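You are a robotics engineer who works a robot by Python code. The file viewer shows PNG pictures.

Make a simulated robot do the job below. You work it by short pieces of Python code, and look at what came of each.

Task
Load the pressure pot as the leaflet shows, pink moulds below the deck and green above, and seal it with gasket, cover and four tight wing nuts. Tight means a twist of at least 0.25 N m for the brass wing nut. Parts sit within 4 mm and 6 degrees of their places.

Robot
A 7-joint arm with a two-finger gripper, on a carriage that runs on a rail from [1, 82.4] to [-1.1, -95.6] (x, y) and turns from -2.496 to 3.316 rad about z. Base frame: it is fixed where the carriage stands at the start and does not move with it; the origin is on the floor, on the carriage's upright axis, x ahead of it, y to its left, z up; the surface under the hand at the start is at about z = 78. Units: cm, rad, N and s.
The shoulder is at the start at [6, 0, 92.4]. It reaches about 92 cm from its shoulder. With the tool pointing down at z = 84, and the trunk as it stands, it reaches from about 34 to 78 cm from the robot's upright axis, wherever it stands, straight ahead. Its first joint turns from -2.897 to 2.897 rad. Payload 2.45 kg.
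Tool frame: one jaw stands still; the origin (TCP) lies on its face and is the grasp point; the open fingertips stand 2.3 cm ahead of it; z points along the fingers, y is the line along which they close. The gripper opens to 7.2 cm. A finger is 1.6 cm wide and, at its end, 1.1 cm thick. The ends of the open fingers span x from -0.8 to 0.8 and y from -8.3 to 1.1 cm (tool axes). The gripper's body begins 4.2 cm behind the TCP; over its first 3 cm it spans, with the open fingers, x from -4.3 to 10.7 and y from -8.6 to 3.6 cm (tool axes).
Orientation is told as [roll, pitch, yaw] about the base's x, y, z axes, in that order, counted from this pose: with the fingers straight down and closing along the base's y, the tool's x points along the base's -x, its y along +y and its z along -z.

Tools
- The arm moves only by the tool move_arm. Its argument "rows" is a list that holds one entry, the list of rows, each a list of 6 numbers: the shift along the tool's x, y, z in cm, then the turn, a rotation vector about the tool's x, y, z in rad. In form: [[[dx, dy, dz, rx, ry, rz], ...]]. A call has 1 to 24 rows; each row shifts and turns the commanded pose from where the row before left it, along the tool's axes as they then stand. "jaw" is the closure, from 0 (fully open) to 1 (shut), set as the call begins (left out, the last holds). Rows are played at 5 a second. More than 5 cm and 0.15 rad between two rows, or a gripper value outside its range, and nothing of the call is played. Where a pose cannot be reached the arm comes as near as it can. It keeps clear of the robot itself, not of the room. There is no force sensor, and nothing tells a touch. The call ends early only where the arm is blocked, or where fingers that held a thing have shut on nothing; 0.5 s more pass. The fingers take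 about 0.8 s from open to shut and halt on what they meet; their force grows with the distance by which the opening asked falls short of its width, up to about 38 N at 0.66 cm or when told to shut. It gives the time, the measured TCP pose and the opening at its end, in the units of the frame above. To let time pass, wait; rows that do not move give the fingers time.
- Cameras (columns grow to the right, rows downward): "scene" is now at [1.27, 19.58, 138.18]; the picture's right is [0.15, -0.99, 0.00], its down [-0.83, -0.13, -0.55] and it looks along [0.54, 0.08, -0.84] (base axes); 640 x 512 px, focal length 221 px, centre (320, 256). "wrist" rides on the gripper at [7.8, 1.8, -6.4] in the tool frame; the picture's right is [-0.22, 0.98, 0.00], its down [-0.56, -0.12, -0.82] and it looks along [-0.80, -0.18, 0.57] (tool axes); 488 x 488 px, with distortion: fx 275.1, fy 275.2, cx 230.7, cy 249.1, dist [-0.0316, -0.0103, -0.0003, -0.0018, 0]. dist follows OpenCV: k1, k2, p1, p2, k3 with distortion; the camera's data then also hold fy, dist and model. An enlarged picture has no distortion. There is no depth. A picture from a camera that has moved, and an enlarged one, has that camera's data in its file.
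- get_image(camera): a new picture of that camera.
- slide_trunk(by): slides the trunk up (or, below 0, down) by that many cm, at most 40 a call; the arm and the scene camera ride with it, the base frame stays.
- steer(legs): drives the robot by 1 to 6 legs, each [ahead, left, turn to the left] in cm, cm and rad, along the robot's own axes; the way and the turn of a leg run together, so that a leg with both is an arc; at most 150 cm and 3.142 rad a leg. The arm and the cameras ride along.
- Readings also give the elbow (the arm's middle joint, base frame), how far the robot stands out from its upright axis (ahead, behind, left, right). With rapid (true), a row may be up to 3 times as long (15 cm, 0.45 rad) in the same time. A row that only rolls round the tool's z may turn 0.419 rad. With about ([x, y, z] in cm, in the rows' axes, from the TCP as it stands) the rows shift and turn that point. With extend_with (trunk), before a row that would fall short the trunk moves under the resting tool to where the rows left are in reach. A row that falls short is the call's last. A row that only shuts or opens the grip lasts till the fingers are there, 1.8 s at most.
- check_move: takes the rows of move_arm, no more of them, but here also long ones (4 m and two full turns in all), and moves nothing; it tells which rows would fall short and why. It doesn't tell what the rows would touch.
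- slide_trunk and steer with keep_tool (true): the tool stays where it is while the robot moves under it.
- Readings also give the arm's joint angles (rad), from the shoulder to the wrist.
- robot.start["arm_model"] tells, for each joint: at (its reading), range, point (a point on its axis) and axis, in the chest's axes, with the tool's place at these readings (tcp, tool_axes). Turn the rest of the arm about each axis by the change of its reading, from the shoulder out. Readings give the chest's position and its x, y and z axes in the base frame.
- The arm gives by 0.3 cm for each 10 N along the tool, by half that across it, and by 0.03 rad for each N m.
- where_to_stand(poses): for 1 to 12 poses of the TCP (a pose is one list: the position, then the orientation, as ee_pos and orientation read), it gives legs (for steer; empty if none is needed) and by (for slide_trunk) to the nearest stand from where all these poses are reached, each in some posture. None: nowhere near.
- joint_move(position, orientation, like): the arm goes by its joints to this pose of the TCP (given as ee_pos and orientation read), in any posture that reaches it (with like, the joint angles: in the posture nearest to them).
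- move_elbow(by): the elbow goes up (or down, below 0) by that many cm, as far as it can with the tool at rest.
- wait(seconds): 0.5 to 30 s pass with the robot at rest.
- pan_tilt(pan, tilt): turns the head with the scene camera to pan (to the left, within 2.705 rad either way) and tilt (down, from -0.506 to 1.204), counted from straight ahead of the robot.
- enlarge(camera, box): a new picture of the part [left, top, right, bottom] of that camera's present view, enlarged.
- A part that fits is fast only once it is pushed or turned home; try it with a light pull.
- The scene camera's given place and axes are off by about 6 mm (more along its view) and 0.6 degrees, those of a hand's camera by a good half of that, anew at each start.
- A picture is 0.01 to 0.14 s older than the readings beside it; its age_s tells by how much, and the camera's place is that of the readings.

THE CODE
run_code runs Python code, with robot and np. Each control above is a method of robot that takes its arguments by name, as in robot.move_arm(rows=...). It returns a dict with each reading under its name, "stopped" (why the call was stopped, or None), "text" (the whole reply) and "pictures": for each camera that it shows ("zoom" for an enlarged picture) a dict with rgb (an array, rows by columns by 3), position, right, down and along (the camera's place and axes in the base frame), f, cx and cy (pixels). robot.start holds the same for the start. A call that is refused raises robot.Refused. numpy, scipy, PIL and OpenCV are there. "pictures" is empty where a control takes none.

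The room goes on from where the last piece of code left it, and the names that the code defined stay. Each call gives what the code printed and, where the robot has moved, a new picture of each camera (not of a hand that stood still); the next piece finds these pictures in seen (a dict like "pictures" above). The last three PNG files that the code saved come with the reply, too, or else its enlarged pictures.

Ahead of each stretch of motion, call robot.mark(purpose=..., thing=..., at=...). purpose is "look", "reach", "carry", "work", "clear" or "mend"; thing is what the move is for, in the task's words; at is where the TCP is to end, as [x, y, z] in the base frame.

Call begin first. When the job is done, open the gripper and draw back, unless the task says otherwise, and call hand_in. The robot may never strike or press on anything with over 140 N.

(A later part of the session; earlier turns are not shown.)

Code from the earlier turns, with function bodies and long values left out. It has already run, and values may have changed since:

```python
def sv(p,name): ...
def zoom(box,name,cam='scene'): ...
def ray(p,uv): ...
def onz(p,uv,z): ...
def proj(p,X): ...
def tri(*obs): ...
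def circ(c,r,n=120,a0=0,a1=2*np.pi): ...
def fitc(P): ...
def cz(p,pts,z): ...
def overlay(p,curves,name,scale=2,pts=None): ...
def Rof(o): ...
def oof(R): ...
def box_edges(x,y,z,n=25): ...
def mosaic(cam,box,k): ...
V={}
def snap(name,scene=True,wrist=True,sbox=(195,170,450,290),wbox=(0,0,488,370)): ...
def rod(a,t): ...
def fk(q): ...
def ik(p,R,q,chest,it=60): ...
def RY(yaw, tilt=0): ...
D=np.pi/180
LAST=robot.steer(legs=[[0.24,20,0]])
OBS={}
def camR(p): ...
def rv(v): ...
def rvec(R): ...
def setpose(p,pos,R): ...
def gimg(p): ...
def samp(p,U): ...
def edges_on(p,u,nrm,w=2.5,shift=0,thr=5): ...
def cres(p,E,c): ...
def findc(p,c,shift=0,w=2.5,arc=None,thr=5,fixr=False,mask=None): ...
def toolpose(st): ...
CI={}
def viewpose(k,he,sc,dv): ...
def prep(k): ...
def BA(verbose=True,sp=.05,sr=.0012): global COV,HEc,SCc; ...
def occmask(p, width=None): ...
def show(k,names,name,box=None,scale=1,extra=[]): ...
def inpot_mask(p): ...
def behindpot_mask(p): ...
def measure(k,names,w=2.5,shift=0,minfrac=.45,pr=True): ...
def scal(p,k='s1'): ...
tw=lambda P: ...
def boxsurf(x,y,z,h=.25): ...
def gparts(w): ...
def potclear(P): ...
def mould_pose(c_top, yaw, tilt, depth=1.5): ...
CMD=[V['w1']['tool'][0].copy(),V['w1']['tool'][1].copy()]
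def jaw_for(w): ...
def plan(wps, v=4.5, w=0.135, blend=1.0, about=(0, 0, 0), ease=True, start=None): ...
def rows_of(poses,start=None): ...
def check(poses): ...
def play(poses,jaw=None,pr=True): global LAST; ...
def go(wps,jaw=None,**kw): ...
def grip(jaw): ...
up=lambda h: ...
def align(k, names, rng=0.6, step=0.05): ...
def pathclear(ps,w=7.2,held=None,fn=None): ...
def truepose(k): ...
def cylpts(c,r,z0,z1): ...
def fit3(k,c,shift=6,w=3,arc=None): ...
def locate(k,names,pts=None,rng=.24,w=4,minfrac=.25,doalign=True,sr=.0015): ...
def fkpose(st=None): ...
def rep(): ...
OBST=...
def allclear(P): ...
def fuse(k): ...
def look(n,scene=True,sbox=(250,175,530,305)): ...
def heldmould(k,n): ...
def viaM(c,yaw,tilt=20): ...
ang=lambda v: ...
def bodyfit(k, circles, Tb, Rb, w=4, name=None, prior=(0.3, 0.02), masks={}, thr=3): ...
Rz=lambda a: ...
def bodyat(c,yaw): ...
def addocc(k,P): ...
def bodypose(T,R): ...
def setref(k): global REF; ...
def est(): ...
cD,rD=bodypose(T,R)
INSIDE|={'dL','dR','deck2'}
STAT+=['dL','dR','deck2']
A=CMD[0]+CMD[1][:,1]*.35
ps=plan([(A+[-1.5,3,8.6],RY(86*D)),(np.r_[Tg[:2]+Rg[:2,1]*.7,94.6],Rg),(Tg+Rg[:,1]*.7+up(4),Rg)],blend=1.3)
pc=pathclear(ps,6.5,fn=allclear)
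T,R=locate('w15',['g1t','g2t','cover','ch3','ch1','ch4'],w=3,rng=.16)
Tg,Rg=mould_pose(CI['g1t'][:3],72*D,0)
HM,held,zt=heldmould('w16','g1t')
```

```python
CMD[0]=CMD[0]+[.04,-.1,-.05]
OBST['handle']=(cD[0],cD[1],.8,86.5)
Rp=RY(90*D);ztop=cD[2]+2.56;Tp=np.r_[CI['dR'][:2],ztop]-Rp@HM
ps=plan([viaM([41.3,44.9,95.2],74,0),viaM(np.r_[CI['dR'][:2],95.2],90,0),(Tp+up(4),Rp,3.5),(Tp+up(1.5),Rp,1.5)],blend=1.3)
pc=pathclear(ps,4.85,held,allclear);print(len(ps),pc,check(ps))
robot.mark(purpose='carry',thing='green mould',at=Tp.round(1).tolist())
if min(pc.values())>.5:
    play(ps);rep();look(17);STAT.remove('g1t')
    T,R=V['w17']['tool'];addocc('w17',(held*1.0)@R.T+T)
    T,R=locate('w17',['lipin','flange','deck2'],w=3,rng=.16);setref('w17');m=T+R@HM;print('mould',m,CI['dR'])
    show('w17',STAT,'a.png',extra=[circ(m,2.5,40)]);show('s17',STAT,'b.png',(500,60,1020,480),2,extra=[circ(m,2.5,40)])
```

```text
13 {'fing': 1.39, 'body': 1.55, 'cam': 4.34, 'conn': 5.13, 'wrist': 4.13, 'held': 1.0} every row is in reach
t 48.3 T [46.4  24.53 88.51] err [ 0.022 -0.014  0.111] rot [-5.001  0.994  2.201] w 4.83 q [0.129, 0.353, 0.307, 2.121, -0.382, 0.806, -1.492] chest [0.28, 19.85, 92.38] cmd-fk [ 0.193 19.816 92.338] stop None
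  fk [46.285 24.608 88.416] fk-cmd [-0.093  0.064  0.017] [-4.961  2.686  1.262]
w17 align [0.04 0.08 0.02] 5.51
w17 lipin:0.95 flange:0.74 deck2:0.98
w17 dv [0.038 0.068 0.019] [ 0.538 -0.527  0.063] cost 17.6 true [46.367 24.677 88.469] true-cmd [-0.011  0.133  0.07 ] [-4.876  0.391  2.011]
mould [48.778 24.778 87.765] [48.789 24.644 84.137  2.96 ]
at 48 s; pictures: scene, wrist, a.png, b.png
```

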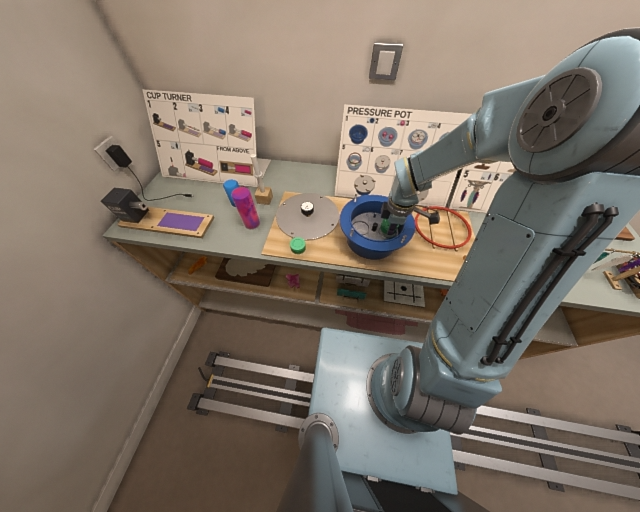

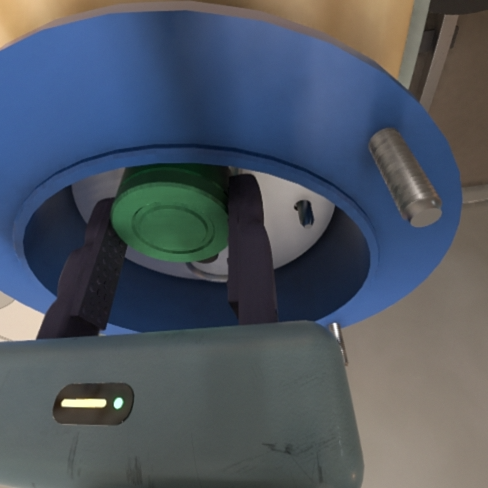

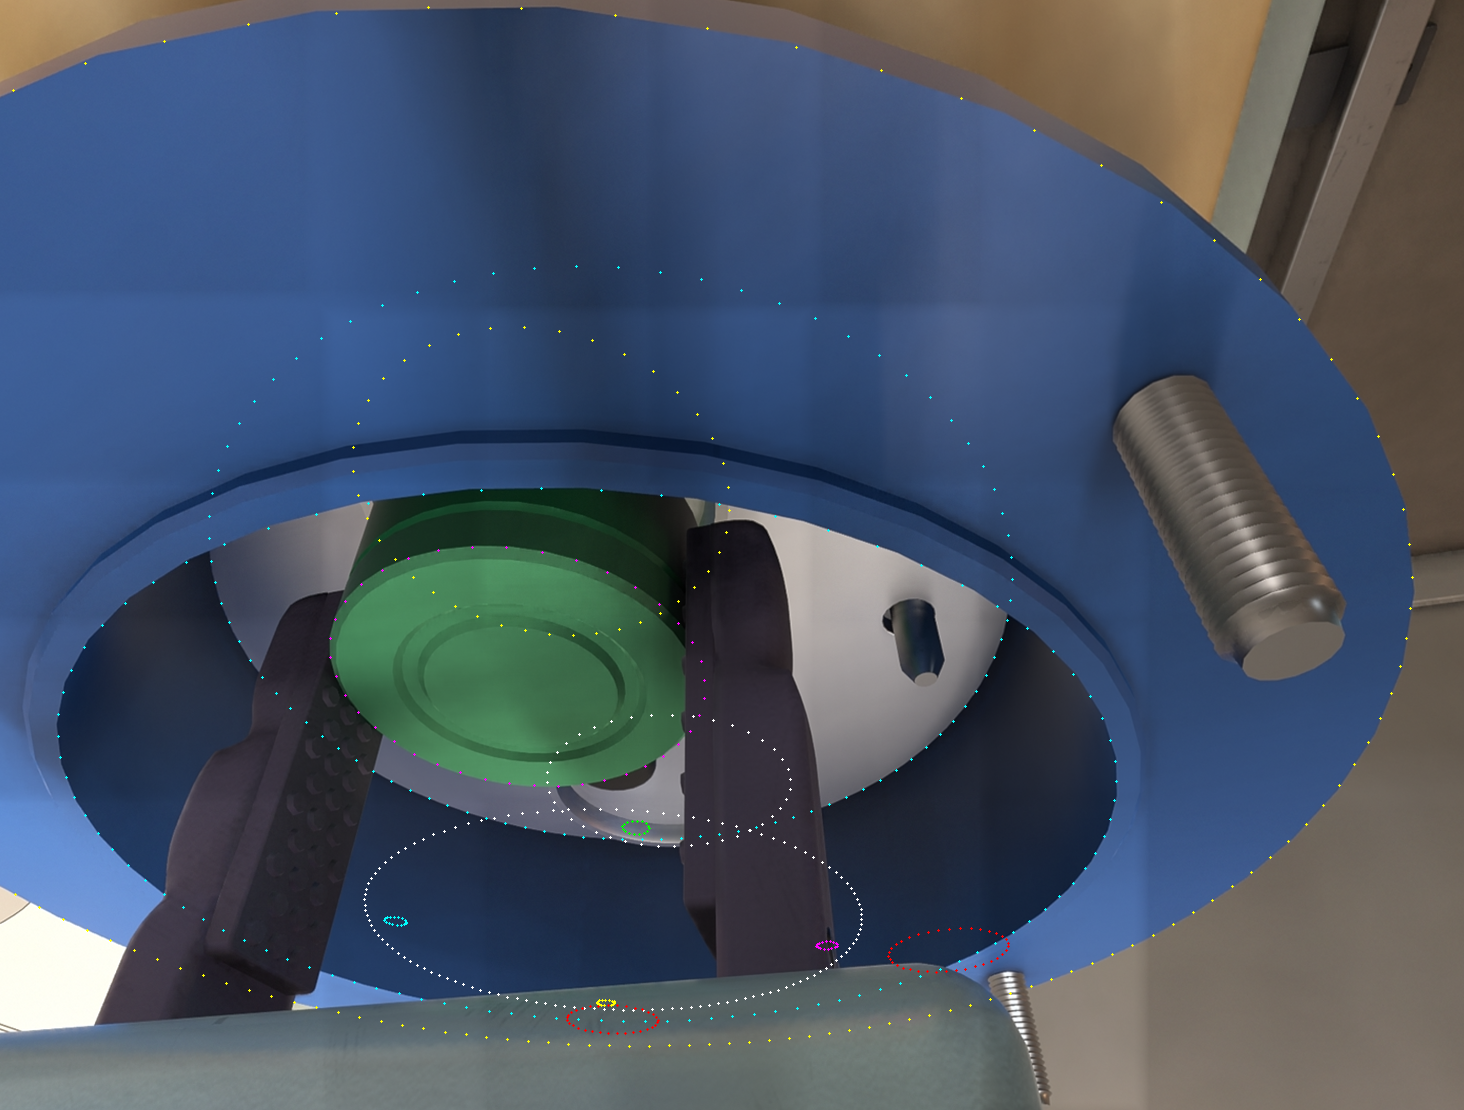

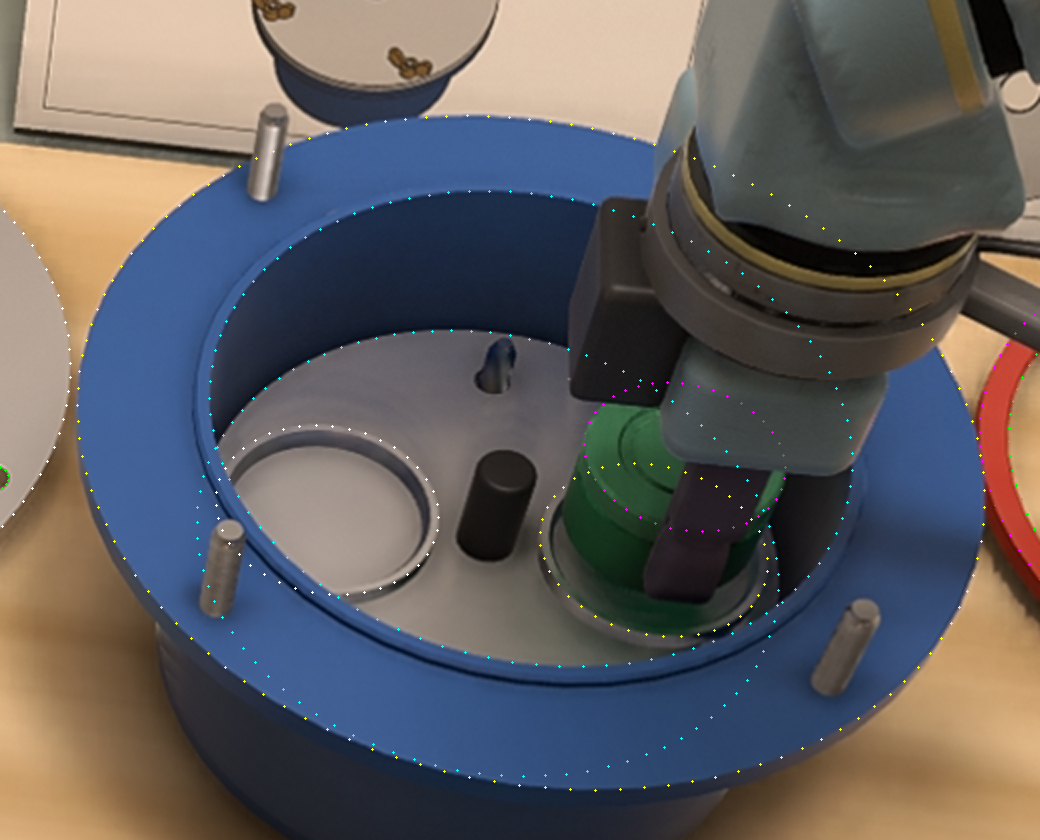

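```python
OBS.setdefault('w17',{}).update(sNR=(1293,651),pinN=(926,679))
A=CMD[0].copy();go([(A+[0,-.06,ztop-m[2]-.14],CMD[1],.7)]);rep();T,R=est();m=T+R@HM;print('mould',m,ztop)
if abs(m[2]-ztop)<.15:
    robot.mark(purpose='clear',thing='green mould',at=[46,24.6,95])
    grip(jaw_for(5.8));rep()
    OBST.pop('g2')
    Tg,Rg=mould_pose(CI['g2t'][:3],82*D,0)
    A=CMD[0]+CMD[1][:,1]*.3
    ps=plan([(A+up(.5),CMD[1],.9),(A+up(8.3),CMD[1]),(np.r_[Tg[:2]+[1,-6],95],Rg),(Tg+Rg[:,1]*.6+up(6),Rg),(Tg+Rg[:,1]*.6+up(4),Rg,2)],blend=1.3)
    pc=pathclear(ps,5.8,fn=allclear);print(len(ps),pc)
    if min(pc.values())>.6:
        robot.mark(purpose='reach',thing='green mould',at=Tg.round(1).tolist())
        play(ps);rep();look(18);CI['m3']=np.r_[CI['dR'][:2],ztop,2.5];INSIDE|={'m3','m4'}
        show('w18',STAT,'a.png');show('s18',STAT+['m3'],'b.png',(60,60,1020,520),1.5)
```

```text
t 49.4 T [46.4  24.4  87.07] err [ 0.022 -0.084  0.38 ] rot [-6.    -4.001  0.216] w 4.83 q [0.122, 0.379, 0.298, 2.136, -0.384, 0.754, -1.463] chest [0.23, 19.84, 92.4] cmd-fk [ 0.104 19.816 92.025] stop None
  fk [46.373 24.548 87.02 ] fk-cmd [-0.004  0.064  0.33 ] [-4.088 -1.577  0.242]
mould [48.87  24.716 86.38 ] 86.19651332251311
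at 49 s; pictures: scene, wrist
```

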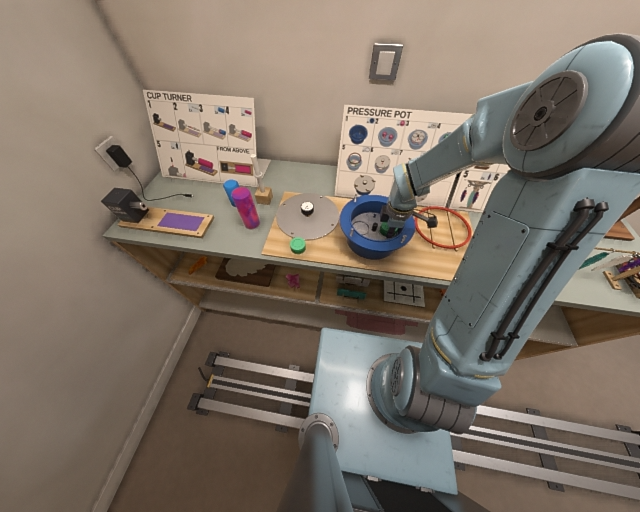

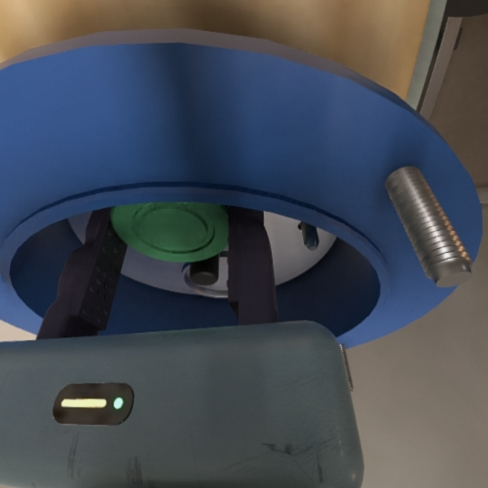

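```python
look('17b');T,R=V['w17b']['tool'];addocc('w17b',held@R.T+T)
T,R=locate('w17b',['lipin','flange','deck2'],w=3,rng=.16);print(T+R@HM)
z=zoom([365,207,410,243],'a.png')
```

```text
w17b align [0.   0.04 0.04] 5.09
w17b lipin:0.93 flange:0.66 deck2:0.92
w17b dv [0.    0.036 0.044] [0.449 0.089 0.085] cost 15.9 true [46.373 24.574 87.06 ] true-cmd [-0.005  0.09   0.37 ] [-4.233 -2.983  0.625]
[48.786 24.672 86.365]
at 49 s; pictures: a.png
```

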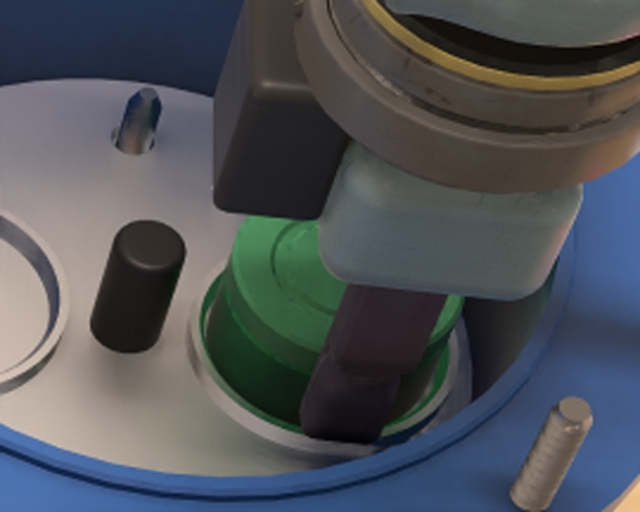

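```python
robot.mark(purpose='clear',thing='green mould',at=[46,24.6,95])
grip(jaw_for(5.8));rep()
OBST.pop('g2')
Tg,Rg=mould_pose(CI['g2t'][:3],82*D,0)
A=CMD[0]+CMD[1][:,1]*.3
ps=plan([(A+up(.5),CMD[1],.9),(A+up(8.3),CMD[1]),(np.r_[Tg[:2]+[1,-6],95],Rg),(Tg+Rg[:,1]*.6+up(6),Rg),(Tg+Rg[:,1]*.6+up(4),Rg,2)],blend=1.3)
pc=pathclear(ps,5.8,fn=allclear);print(len(ps),pc)
if min(pc.values())>.6:
    robot.mark(purpose='reach',thing='green mould',at=Tg.round(1).tolist())
    play(ps);rep();look(18);CI['m3']=np.r_[CI['dR'][:2],ztop,2.5];INSIDE|={'m3','m4'}
    show('w18',STAT,'a.png');show('s18',STAT+['m3'],'b.png',(60,60,1020,520),1.5)
```

```text
t 50.0 T [46.45 24.57 86.63] err [ 0.072  0.086 -0.06 ] rot [-6.    -4.001  0.216] w 5.82 q [0.119, 0.386, 0.295, 2.142, -0.386, 0.74, -1.454] chest [0.27, 19.85, 92.36] cmd-fk [ 0.17  19.828 92.444] stop None
  fk [46.308 24.536 86.601] fk-cmd [-0.07   0.052 -0.089] [-5.021 -1.008  0.78 ]
12 {'fing': 0.77, 'body': 1.33, 'cam': 4.53, 'conn': 3.82, 'wrist': 2.97}
t 52.8 T [38.26 52.87 86.54] err [ 0.017 -0.046  0.176] rot [ 0.852 -1.129  1.83 ] w 5.82 q [-0.494, 0.504, 0.408, 1.957, -0.515, 0.859, -0.586] chest [0.28, 19.85, 92.38] cmd-fk [ 0.216 19.968 92.213] stop None
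  fk [38.127 52.828 86.506] fk-cmd [-0.116 -0.088  0.142] [-0.674  0.568 -0.31 ]
at 53 s; pictures: scene, wrist, a.png, b.png
```

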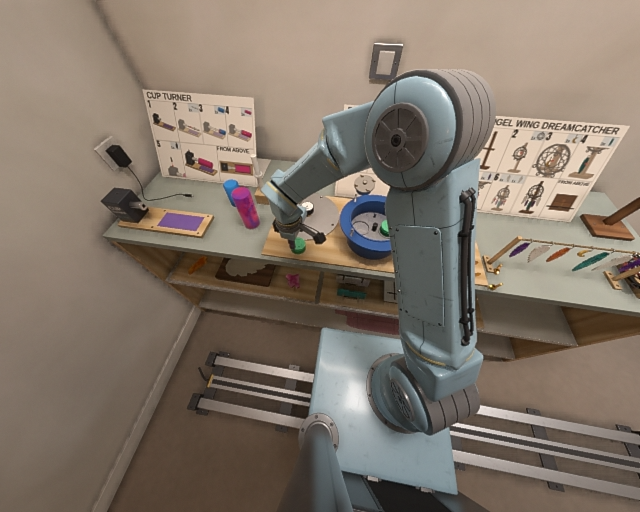

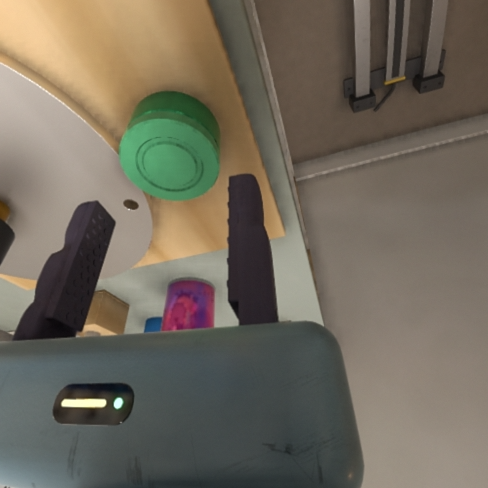

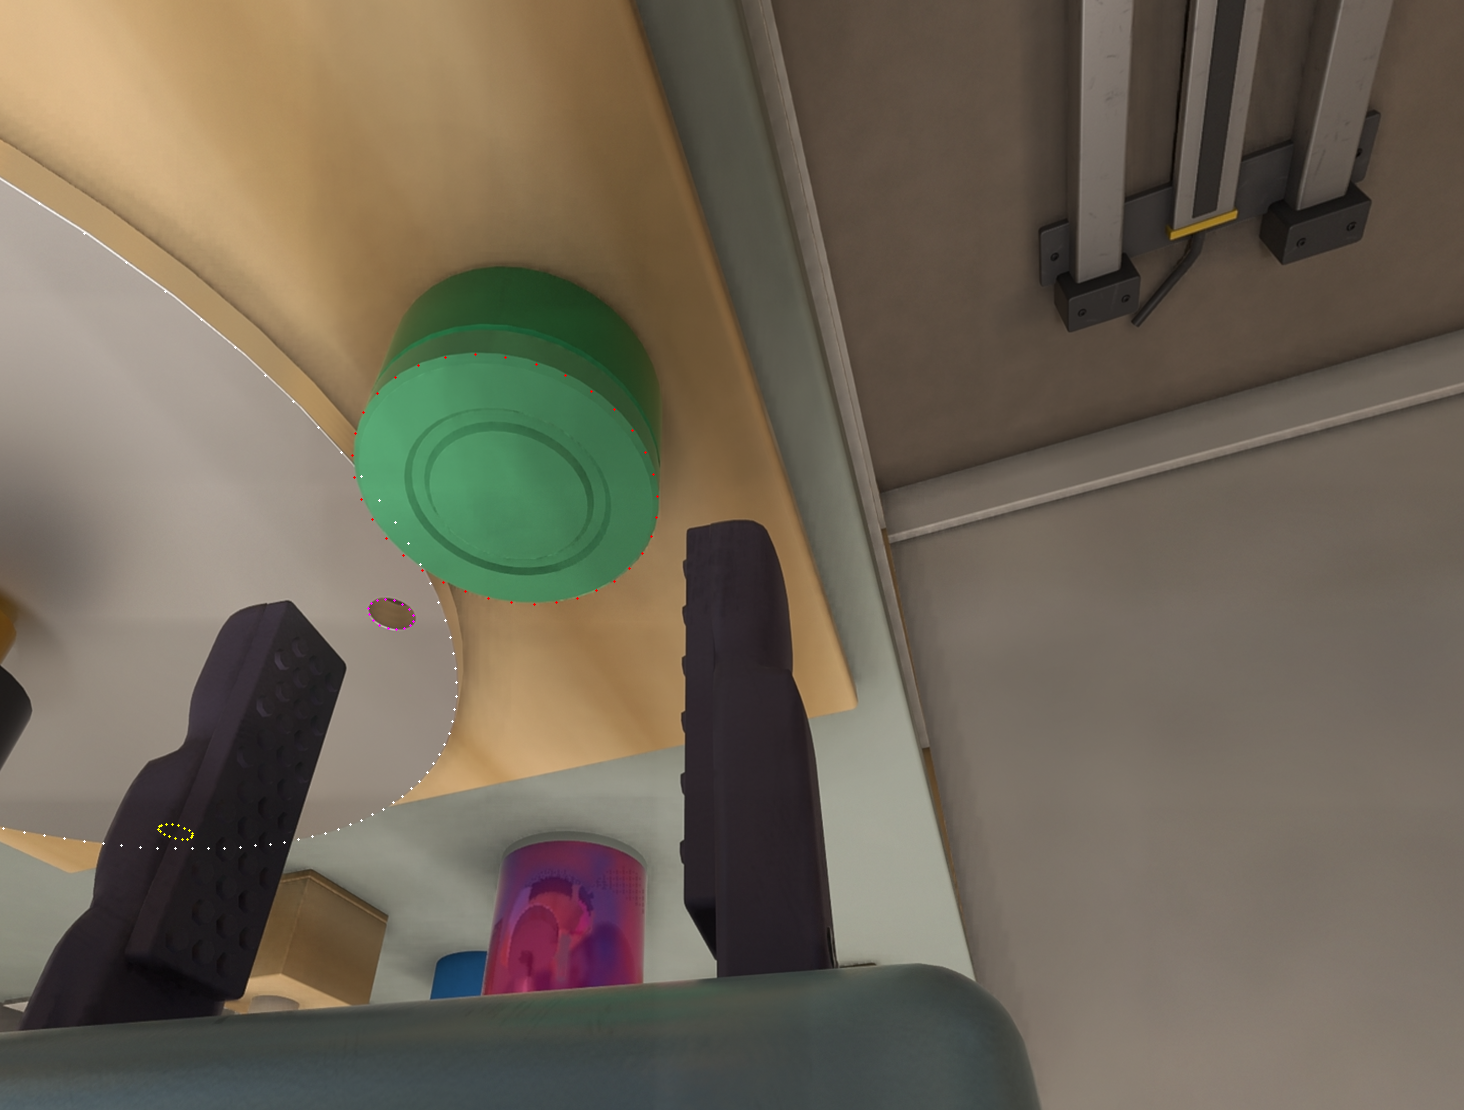

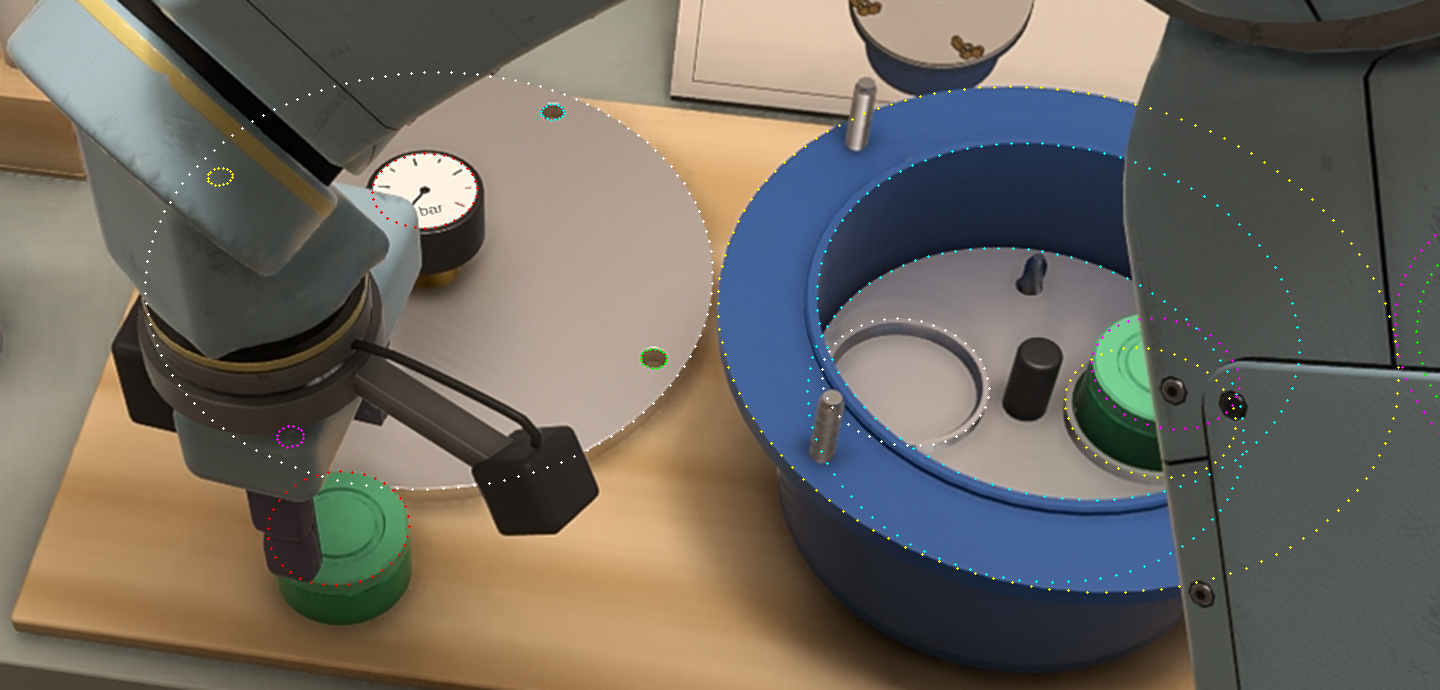

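```python
go([(Tg+Rg[:,1]*.55+up(1.5),Rg,2.),(Tg-Rg[:,1]*.03,Rg,1.1)],jaw=jaw_for(6.5));rep()
grip(jaw_for(4.3));rep()
look(19,scene=False);HM,held,zt=heldmould('w19','g2t');print(HM)
Rp=RY(84*D);ztop=86.33;Tp=np.r_[CI['dL'][:2],ztop]-Rp@HM
ps=plan([viaM([41.3,52.3,86],82,0),viaM([42.5,47.5,95.2],83,0),viaM(np.r_[CI['dL'][:2],95.2],84,0),(Tp+up(4),Rp,3.5),(Tp+up(1.5),Rp,1.5)],blend=1.3)
pc=pathclear(ps,4.85,held,allclear);print(len(ps),pc,check(ps))
robot.mark(purpose='carry',thing='green mould',at=Tp.round(1).tolist())
if min(pc.values())>.5 and 4.7<LAST['width']<5:
    play(ps);rep();look(20);STAT.remove('g2t')
    T,R=V['w20']['tool'];addocc('w20',(held*1.0)@R.T+T)
    T,R=locate('w20',['lipin','flange','deck2'],w=3,rng=.16);setref('w20');m=T+R@HM;print('mould',m,CI['dL'])
    show('w20',STAT+['m3'],'a.png',extra=[circ(m,2.5,40)]);show('s20',STAT+['m3'],'b.png',(500,60,1020,480),2,extra=[circ(m,2.5,40)])
```

```text
t 54.0 T [38.83 52.8  82.4 ] err [-0.037 -0.028  0.036] rot [ 0.852 -1.129  1.83 ] w 6.57 q [-0.515, 0.581, 0.372, 1.976, -0.534, 0.747, -0.522] chest [0.28, 19.85, 92.38] cmd-fk [ 0.24  19.89  92.294] stop None
  fk [38.728 52.818 82.425] fk-cmd [-0.14  -0.01   0.061] [ 1.054 -1.124  0.353]
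t 55.0 T [38.84 52.8  82.41] err [-0.027 -0.028  0.046] rot [ 0.852 -1.129  1.83 ] w 4.85 q [-0.515, 0.581, 0.37, 1.976, -0.534, 0.747, -0.522] chest [0.28, 19.85, 92.38] cmd-fk [ 0.179 19.954 92.308] stop None
  fk [38.788 52.754 82.411] fk-cmd [-0.079 -0.074  0.047] [ 0.095 -1.662 -1.318]
(array([41.186, 52.46 , 81.564,  2.522]), np.float64(0.75), np.float64(0.42))
[-0.021 -2.41   0.829]
12 {'fing': 1.26, 'body': 2.42, 'cam': 4.32, 'conn': 3.18, 'wrist': 4.74, 'held': 1.01} every row is in reach
t 57.9 T [46.48 33.32 88.71] err [-0.003 -0.154  0.051] rot [3.191 1.679 1.926] w 4.85 q [-0.037, 0.393, 0.36, 2.051, -0.422, 0.85, -1.173] chest [0.28, 19.85, 92.38] cmd-fk [ 0.124 19.983 92.328] stop None
  fk [46.459 33.371 88.686] fk-cmd [-0.024 -0.103  0.027] [2.954 1.442 2.253]
w20 align [ 0.02 -0.02 -0.04] 7.92
w20 lipin:0.92 flange:0.90 deck2:1.00
w20 dv [ 0.009  0.001 -0.053] [ 0.847 -1.384  0.158] cost 20.9 true [46.465 33.363 88.637] true-cmd [-0.017 -0.111 -0.023] [3.391 0.087 2.595]
mould [48.865 33.141 87.807] [48.882 33.244 84.137  2.96 ]
at 58 s; pictures: scene, wrist, a.png, b.png
```

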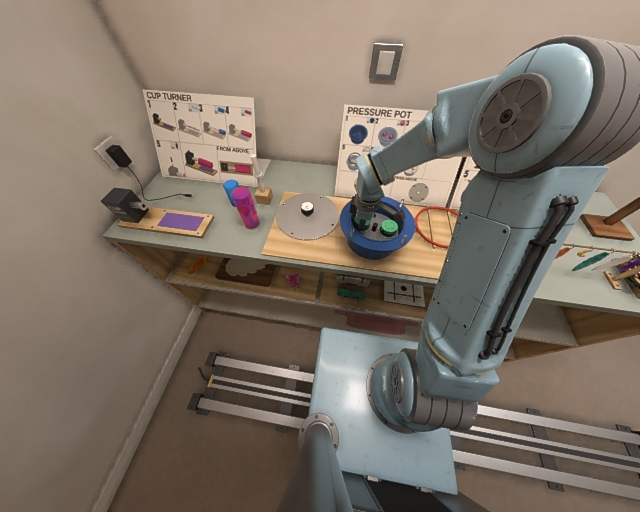

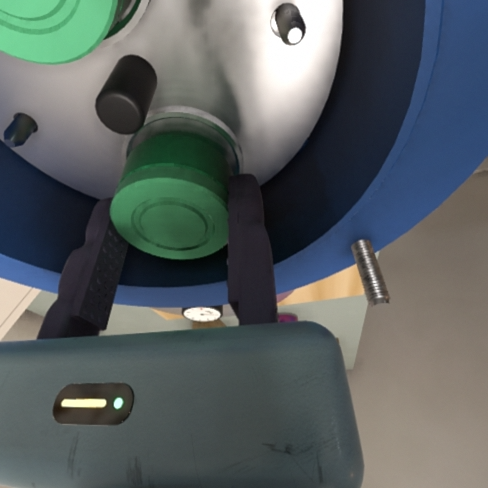

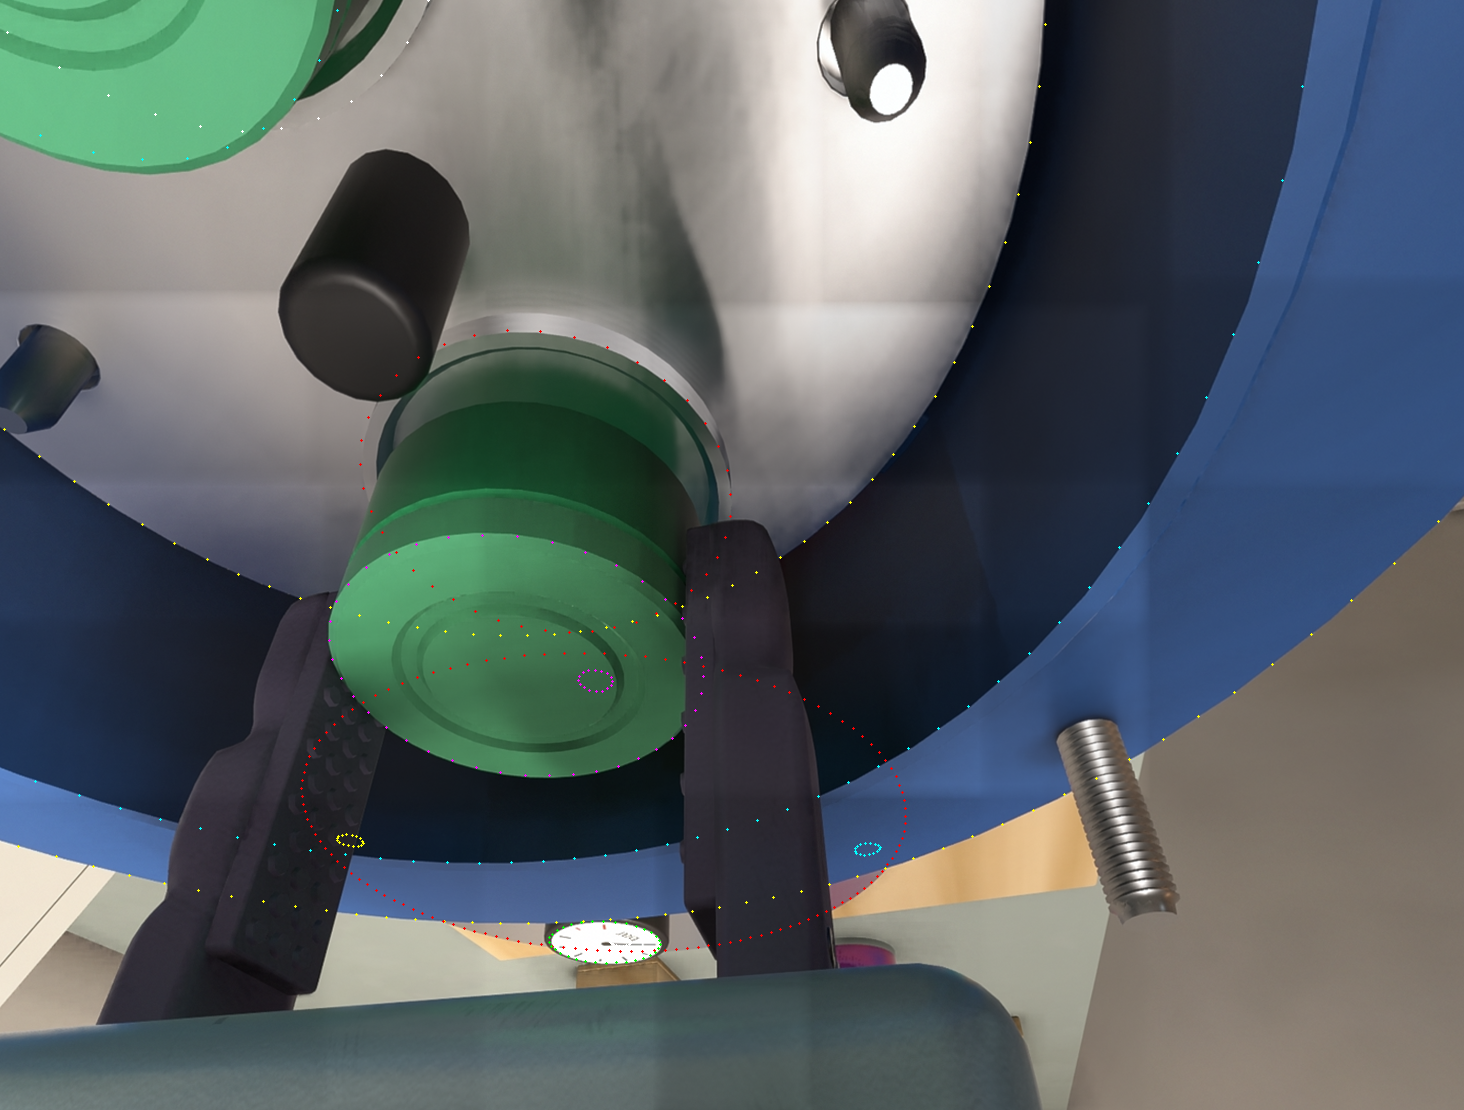

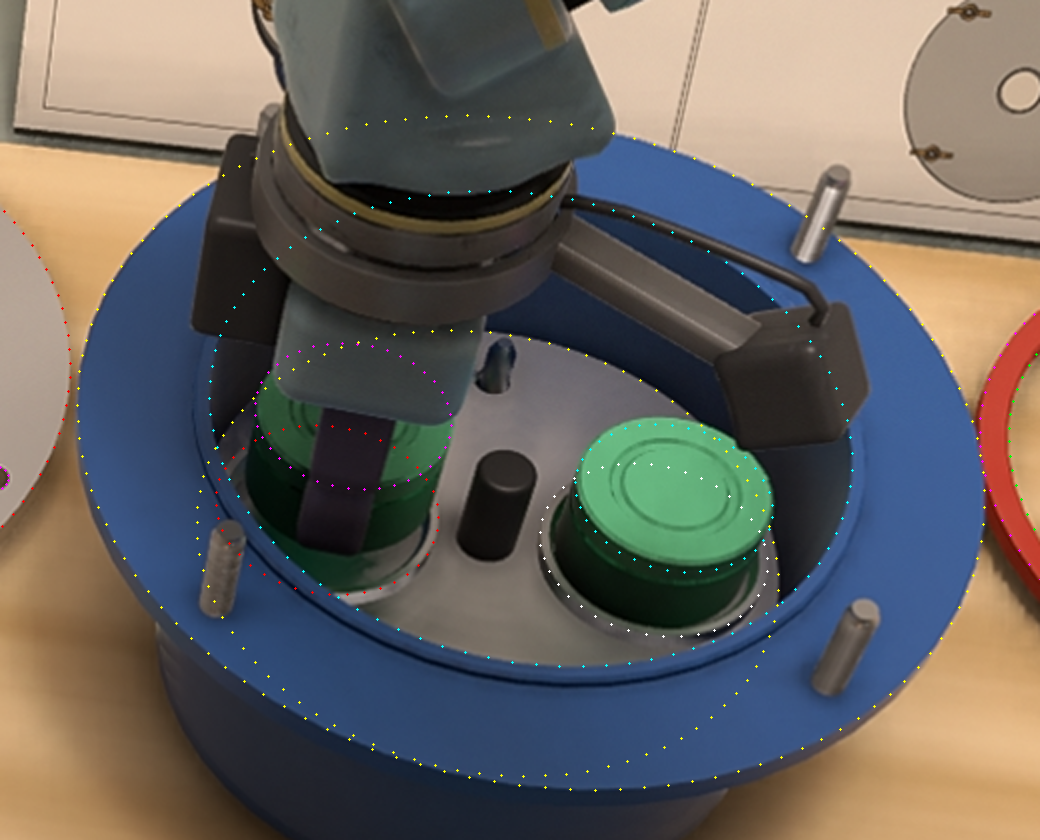

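```python
A=CMD[0].copy();go([(A+[0,.08,86.36-m[2]-.12],CMD[1],.7)]);rep();T,R=est();m=T+R@HM;print('mould',m)
if abs(m[2]-86.33)<.15:
    robot.mark(purpose='clear',thing='green mould',at=[46.2,33.4,95])
    grip(jaw_for(5.8));rep()
    Rg=RY(85*D);Tg=CI['gasko'][:3]+Rg[:,1]*9.33+up(2.3-.48)
    A=CMD[0]+CMD[1][:,1]*.3
    go([(A+up(.5),CMD[1],.9),(A+up(5.5),CMD[1])])
    ps=plan([(A+[0,-3,8],CMD[1]),(np.r_[Tg[:2]+[-.7,5],95],Rg),(Tg+Rg[:,1]*.6+up(5),Rg),(Tg+Rg[:,1]*.6+up(2.5),Rg,2)],blend=1.3)
    pc=pathclear(ps,5.8,fn=allclear);print(len(ps),pc,{k:round(float(allclear(P@Rg.T+Tg).min()),2) for k,P in gparts(2.4).items()})
    if min(pc.values())>.6:
        robot.mark(purpose='reach',thing='gasket',at=Tg.round(1).tolist())
        play(ps,jaw=jaw_for(2.4));rep();look(21);CI['m3'][2]=86.36;CI['m4']=np.r_[CI['dL'][:2],86.36,2.5]
        T,R=locate('w21',['gasko','gaski'],w=3,rng=.16)
        show('w21',STAT,'a.png',extra=[box_edges((-.8,.8),(0,1.1),(-2,2.3),15)@R.T+T,box_edges((-.8,.8),(-LAST['width']-1.1,-LAST['width']),(-2,2.3),15)@R.T+T]);show('s21',STAT+['m3','m4'],'b.png',(500,40,1400,520),1.7)
```

```text
t 58.9 T [46.51 33.35 87.26] err [ 0.027 -0.204  0.167] rot [ 2.984 -0.311  1.923] w 4.85 q [-0.049, 0.421, 0.349, 2.066, -0.428, 0.803, -1.138] chest [0.25, 19.85, 92.39] cmd-fk [ 0.116 20.018 92.312] stop None
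  fk [46.467 33.416 87.136] fk-cmd [-0.016 -0.138  0.043] [ 1.22   2.41  -0.815]
mould [48.871 33.178 86.254]
t 59.5 T [46.59 33.45 87.15] err [ 0.107 -0.104  0.057] rot [ 0.995 -0.104  1.923] w 5.83 q [-0.051, 0.422, 0.347, 2.065, -0.429, 0.801, -1.138] chest [0.27, 19.85, 92.37] cmd-fk [ 0.048 20.003 92.339] stop None
  fk [46.534 33.431 87.108] fk-cmd [ 0.052 -0.123  0.016] [0.723 0.48  0.991]
t 60.6 T [46.17 33.37 92.62] err [-0.014 -0.215  0.027] rot [ 2.984 -0.311  1.923] w 5.83 q [-0.017, 0.321, 0.382, 2.011, -0.417, 0.977, -1.243] chest [0.29, 19.85, 92.37] cmd-fk [ 0.196 20.068 92.239] stop None
10 {'fing': 2.46, 'body': 6.3, 'cam': 2.37, 'conn': 6.84, 'wrist': 8.38} {'fing': 11.03, 'body': 9.98, 'cam': 2.48, 'conn': 7.68, 'wrist': 7.77}
t 63.0 T [47.46  5.52 84.6 ] err [-0.049 -0.121  0.031] rot [ 0.    0.   -1.53] w 2.47 q [0.459, 0.471, 0.164, 2.051, -0.318, 0.731, -1.885] chest [0.28, 19.84, 92.33] cmd-fk [ 0.218 20.011 92.251] stop None
  fk [47.39   5.51  84.673] fk-cmd [-0.118 -0.131  0.104] [-1.099  1.454  1.086]
w21 align [ 0.04  0.   -0.04] 6.98
w21 gasko:1.00 gaski:0.98
w21 dv [ 0.047 -0.013 -0.041] [-0.154 -0.117 -0.035] cost 3.7 true [47.449  5.488 84.605] true-cmd [-0.06  -0.153  0.036] [-0.448  0.902  0.169]
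at 63 s; pictures: scene, wrist, a.png, b.png
```

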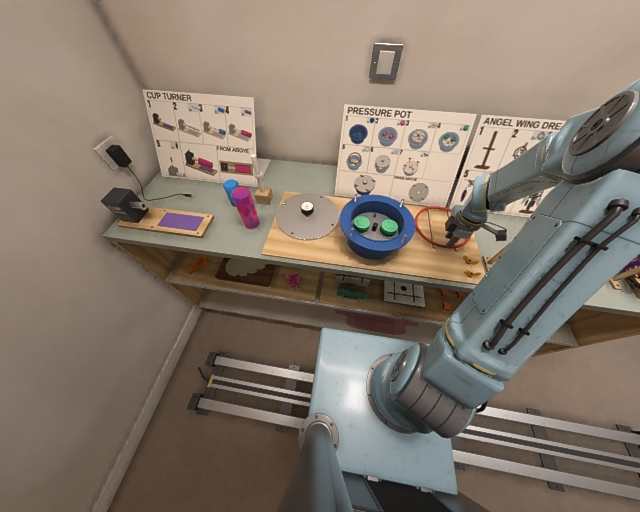

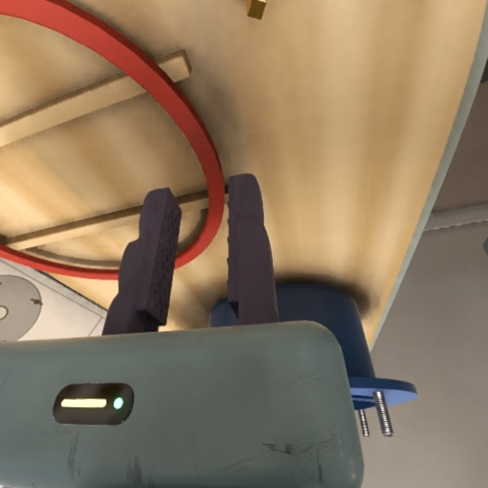

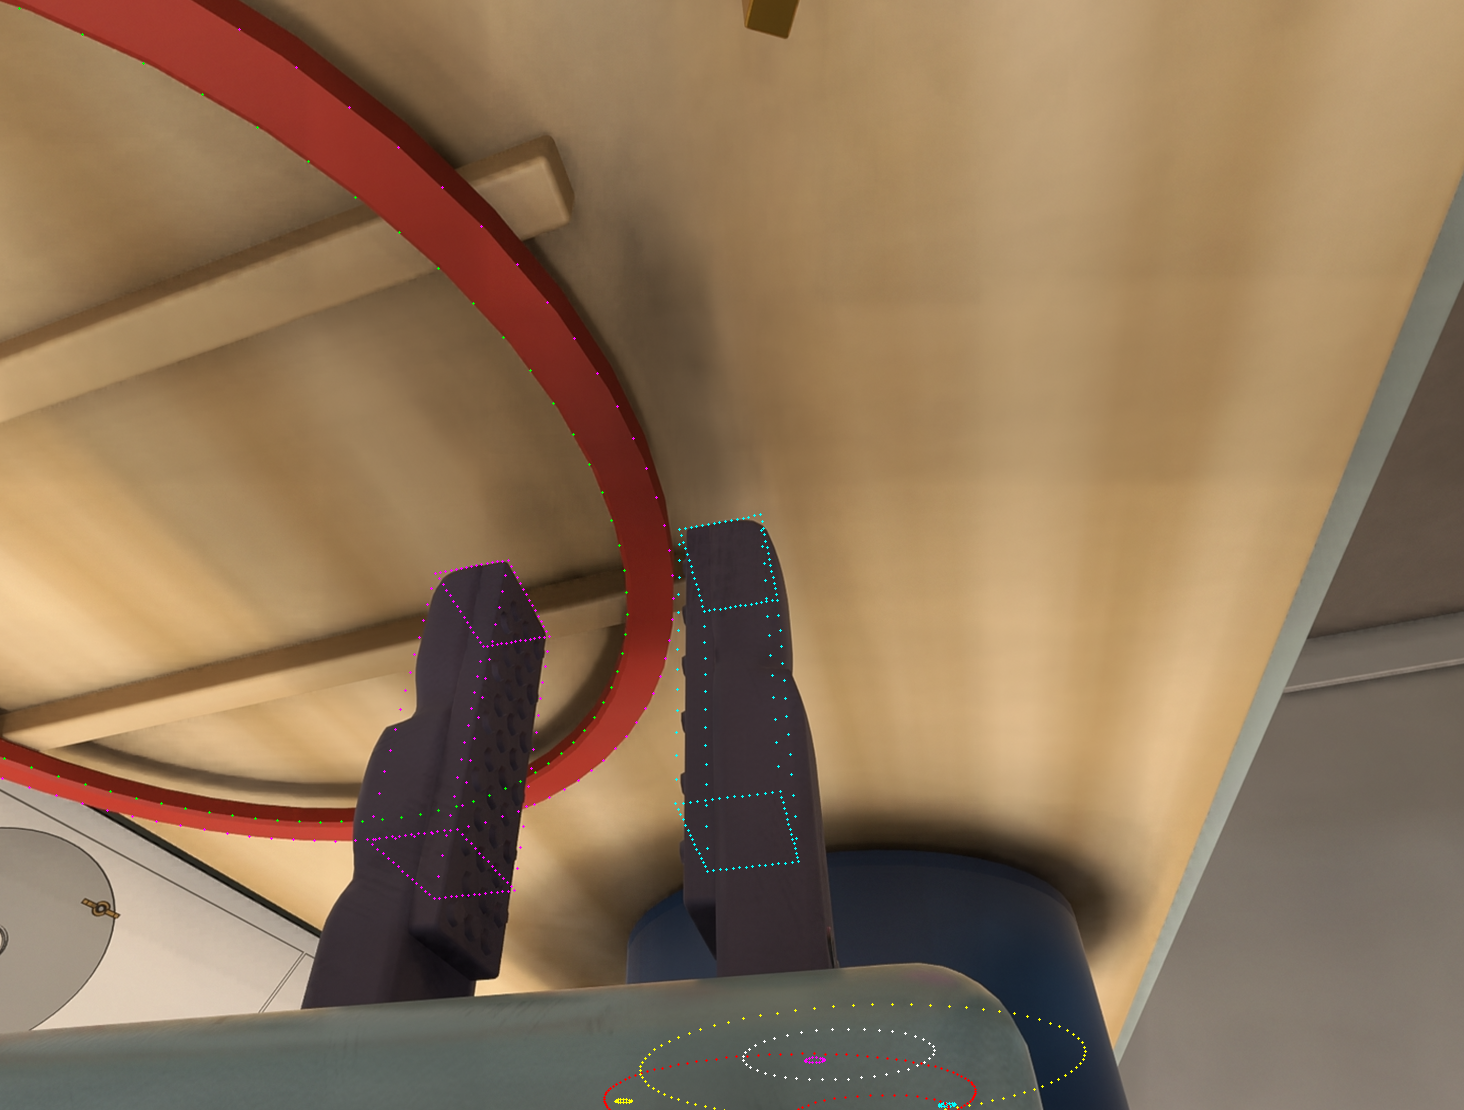

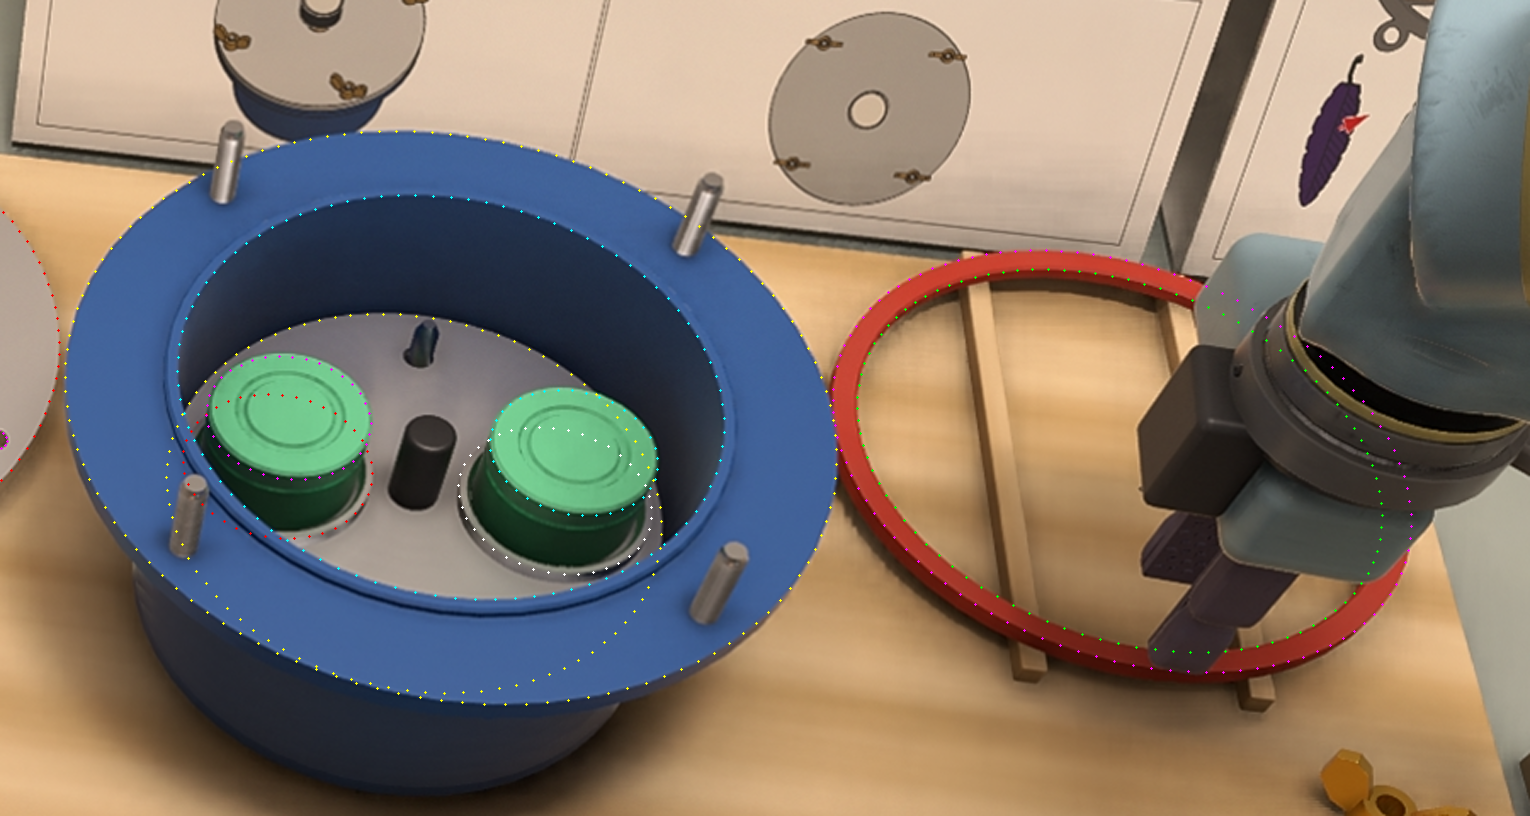

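```python
def zscan(k,c,r,a0,a1,zs):
    p=V[k];out=[]
    for z in zs:
        u=proj(p,circ([c[0],c[1],z-.015],r,40,a0*D,a1*D));v=proj(p,circ([c[0],c[1],z+.015],r,40,a0*D,a1*D));out.append(np.linalg.norm(samp(p,u)-samp(p,v),axis=1).mean())
    o=np.array(out);return [(round(zs[i],2),round(float(o[i]),1)) for i in range(1,len(o)-1) if o[i]>o[i-1] and o[i]>o[i+1] and o[i]>3]
print(zscan('w21',CI['gaski'],8.494,50,80,np.arange(79.3,80.5,.02)),CI['gasko'])
CMD[0]=CMD[0]+[-.05,-.13,.04]
Tg=CI['gasko'][:3]+Rg[:,1]*9.33+up(2.3-.5)
go([(Tg+Rg[:,1]*.45+up(.5),Rg,1.2),(Tg,Rg,.5)]);rep()
grip(1.0);rep();look(22,scene=False)
GASK=dict(o=np.array([0,0,0,CI['gasko'][3]]),i=np.array([0,0,-.1,CI['gaski'][3]]))
T,R=V['w22']['tool'];Tb,Rb=bodyfit('w22',GASK,T-CI['gasko'][:3],R,name='a.png');print(Tb,oof(Rb),Rb.T@-Tb)
```

```text
[(np.float64(79.38), 18.4), (np.float64(79.62), 4.0), (np.float64(79.72), 68.3), (np.float64(80.14), 27.2), (np.float64(80.3), 8.2)] [57.401  4.775 80.249  9.349]
t 64.3 T [48.16  5.6  82.1 ] err [0.054 0.011 0.051] rot [-1.992  0.174  0.47 ] w 2.47 q [0.442, 0.531, 0.154, 2.049, -0.316, 0.663, -1.841] chest [0.28, 19.86, 92.33] cmd-fk [ 0.125 19.825 92.336] stop None
  fk [48.082  5.643 82.068] fk-cmd [-0.025  0.055  0.019] [-0.489  0.682 -2.402]
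t 65.1 T [48.16  5.59 82.11] err [0.054 0.001 0.061] rot [-0.174 -1.992  0.47 ] w 0.78 q [0.442, 0.531, 0.155, 2.049, -0.316, 0.661, -1.841] chest [0.28, 19.85, 92.33] cmd-fk [ 0.081 19.795 92.333] stop None
  fk [48.126  5.673 82.071] fk-cmd [0.019 0.085 0.022] [-0.639 -1.158 -0.54 ]
bodyfit [ 0.058 -0.297 -0.041] [-0.423 -0.408 -9.376] cost 3.6 {'o': 32, 'i': 36}
[-9.205  0.602  1.777] [-0.002  0.001  1.474] [-0.289 -9.217  1.794]
at 65 s; pictures: scene, wrist, a.png
```

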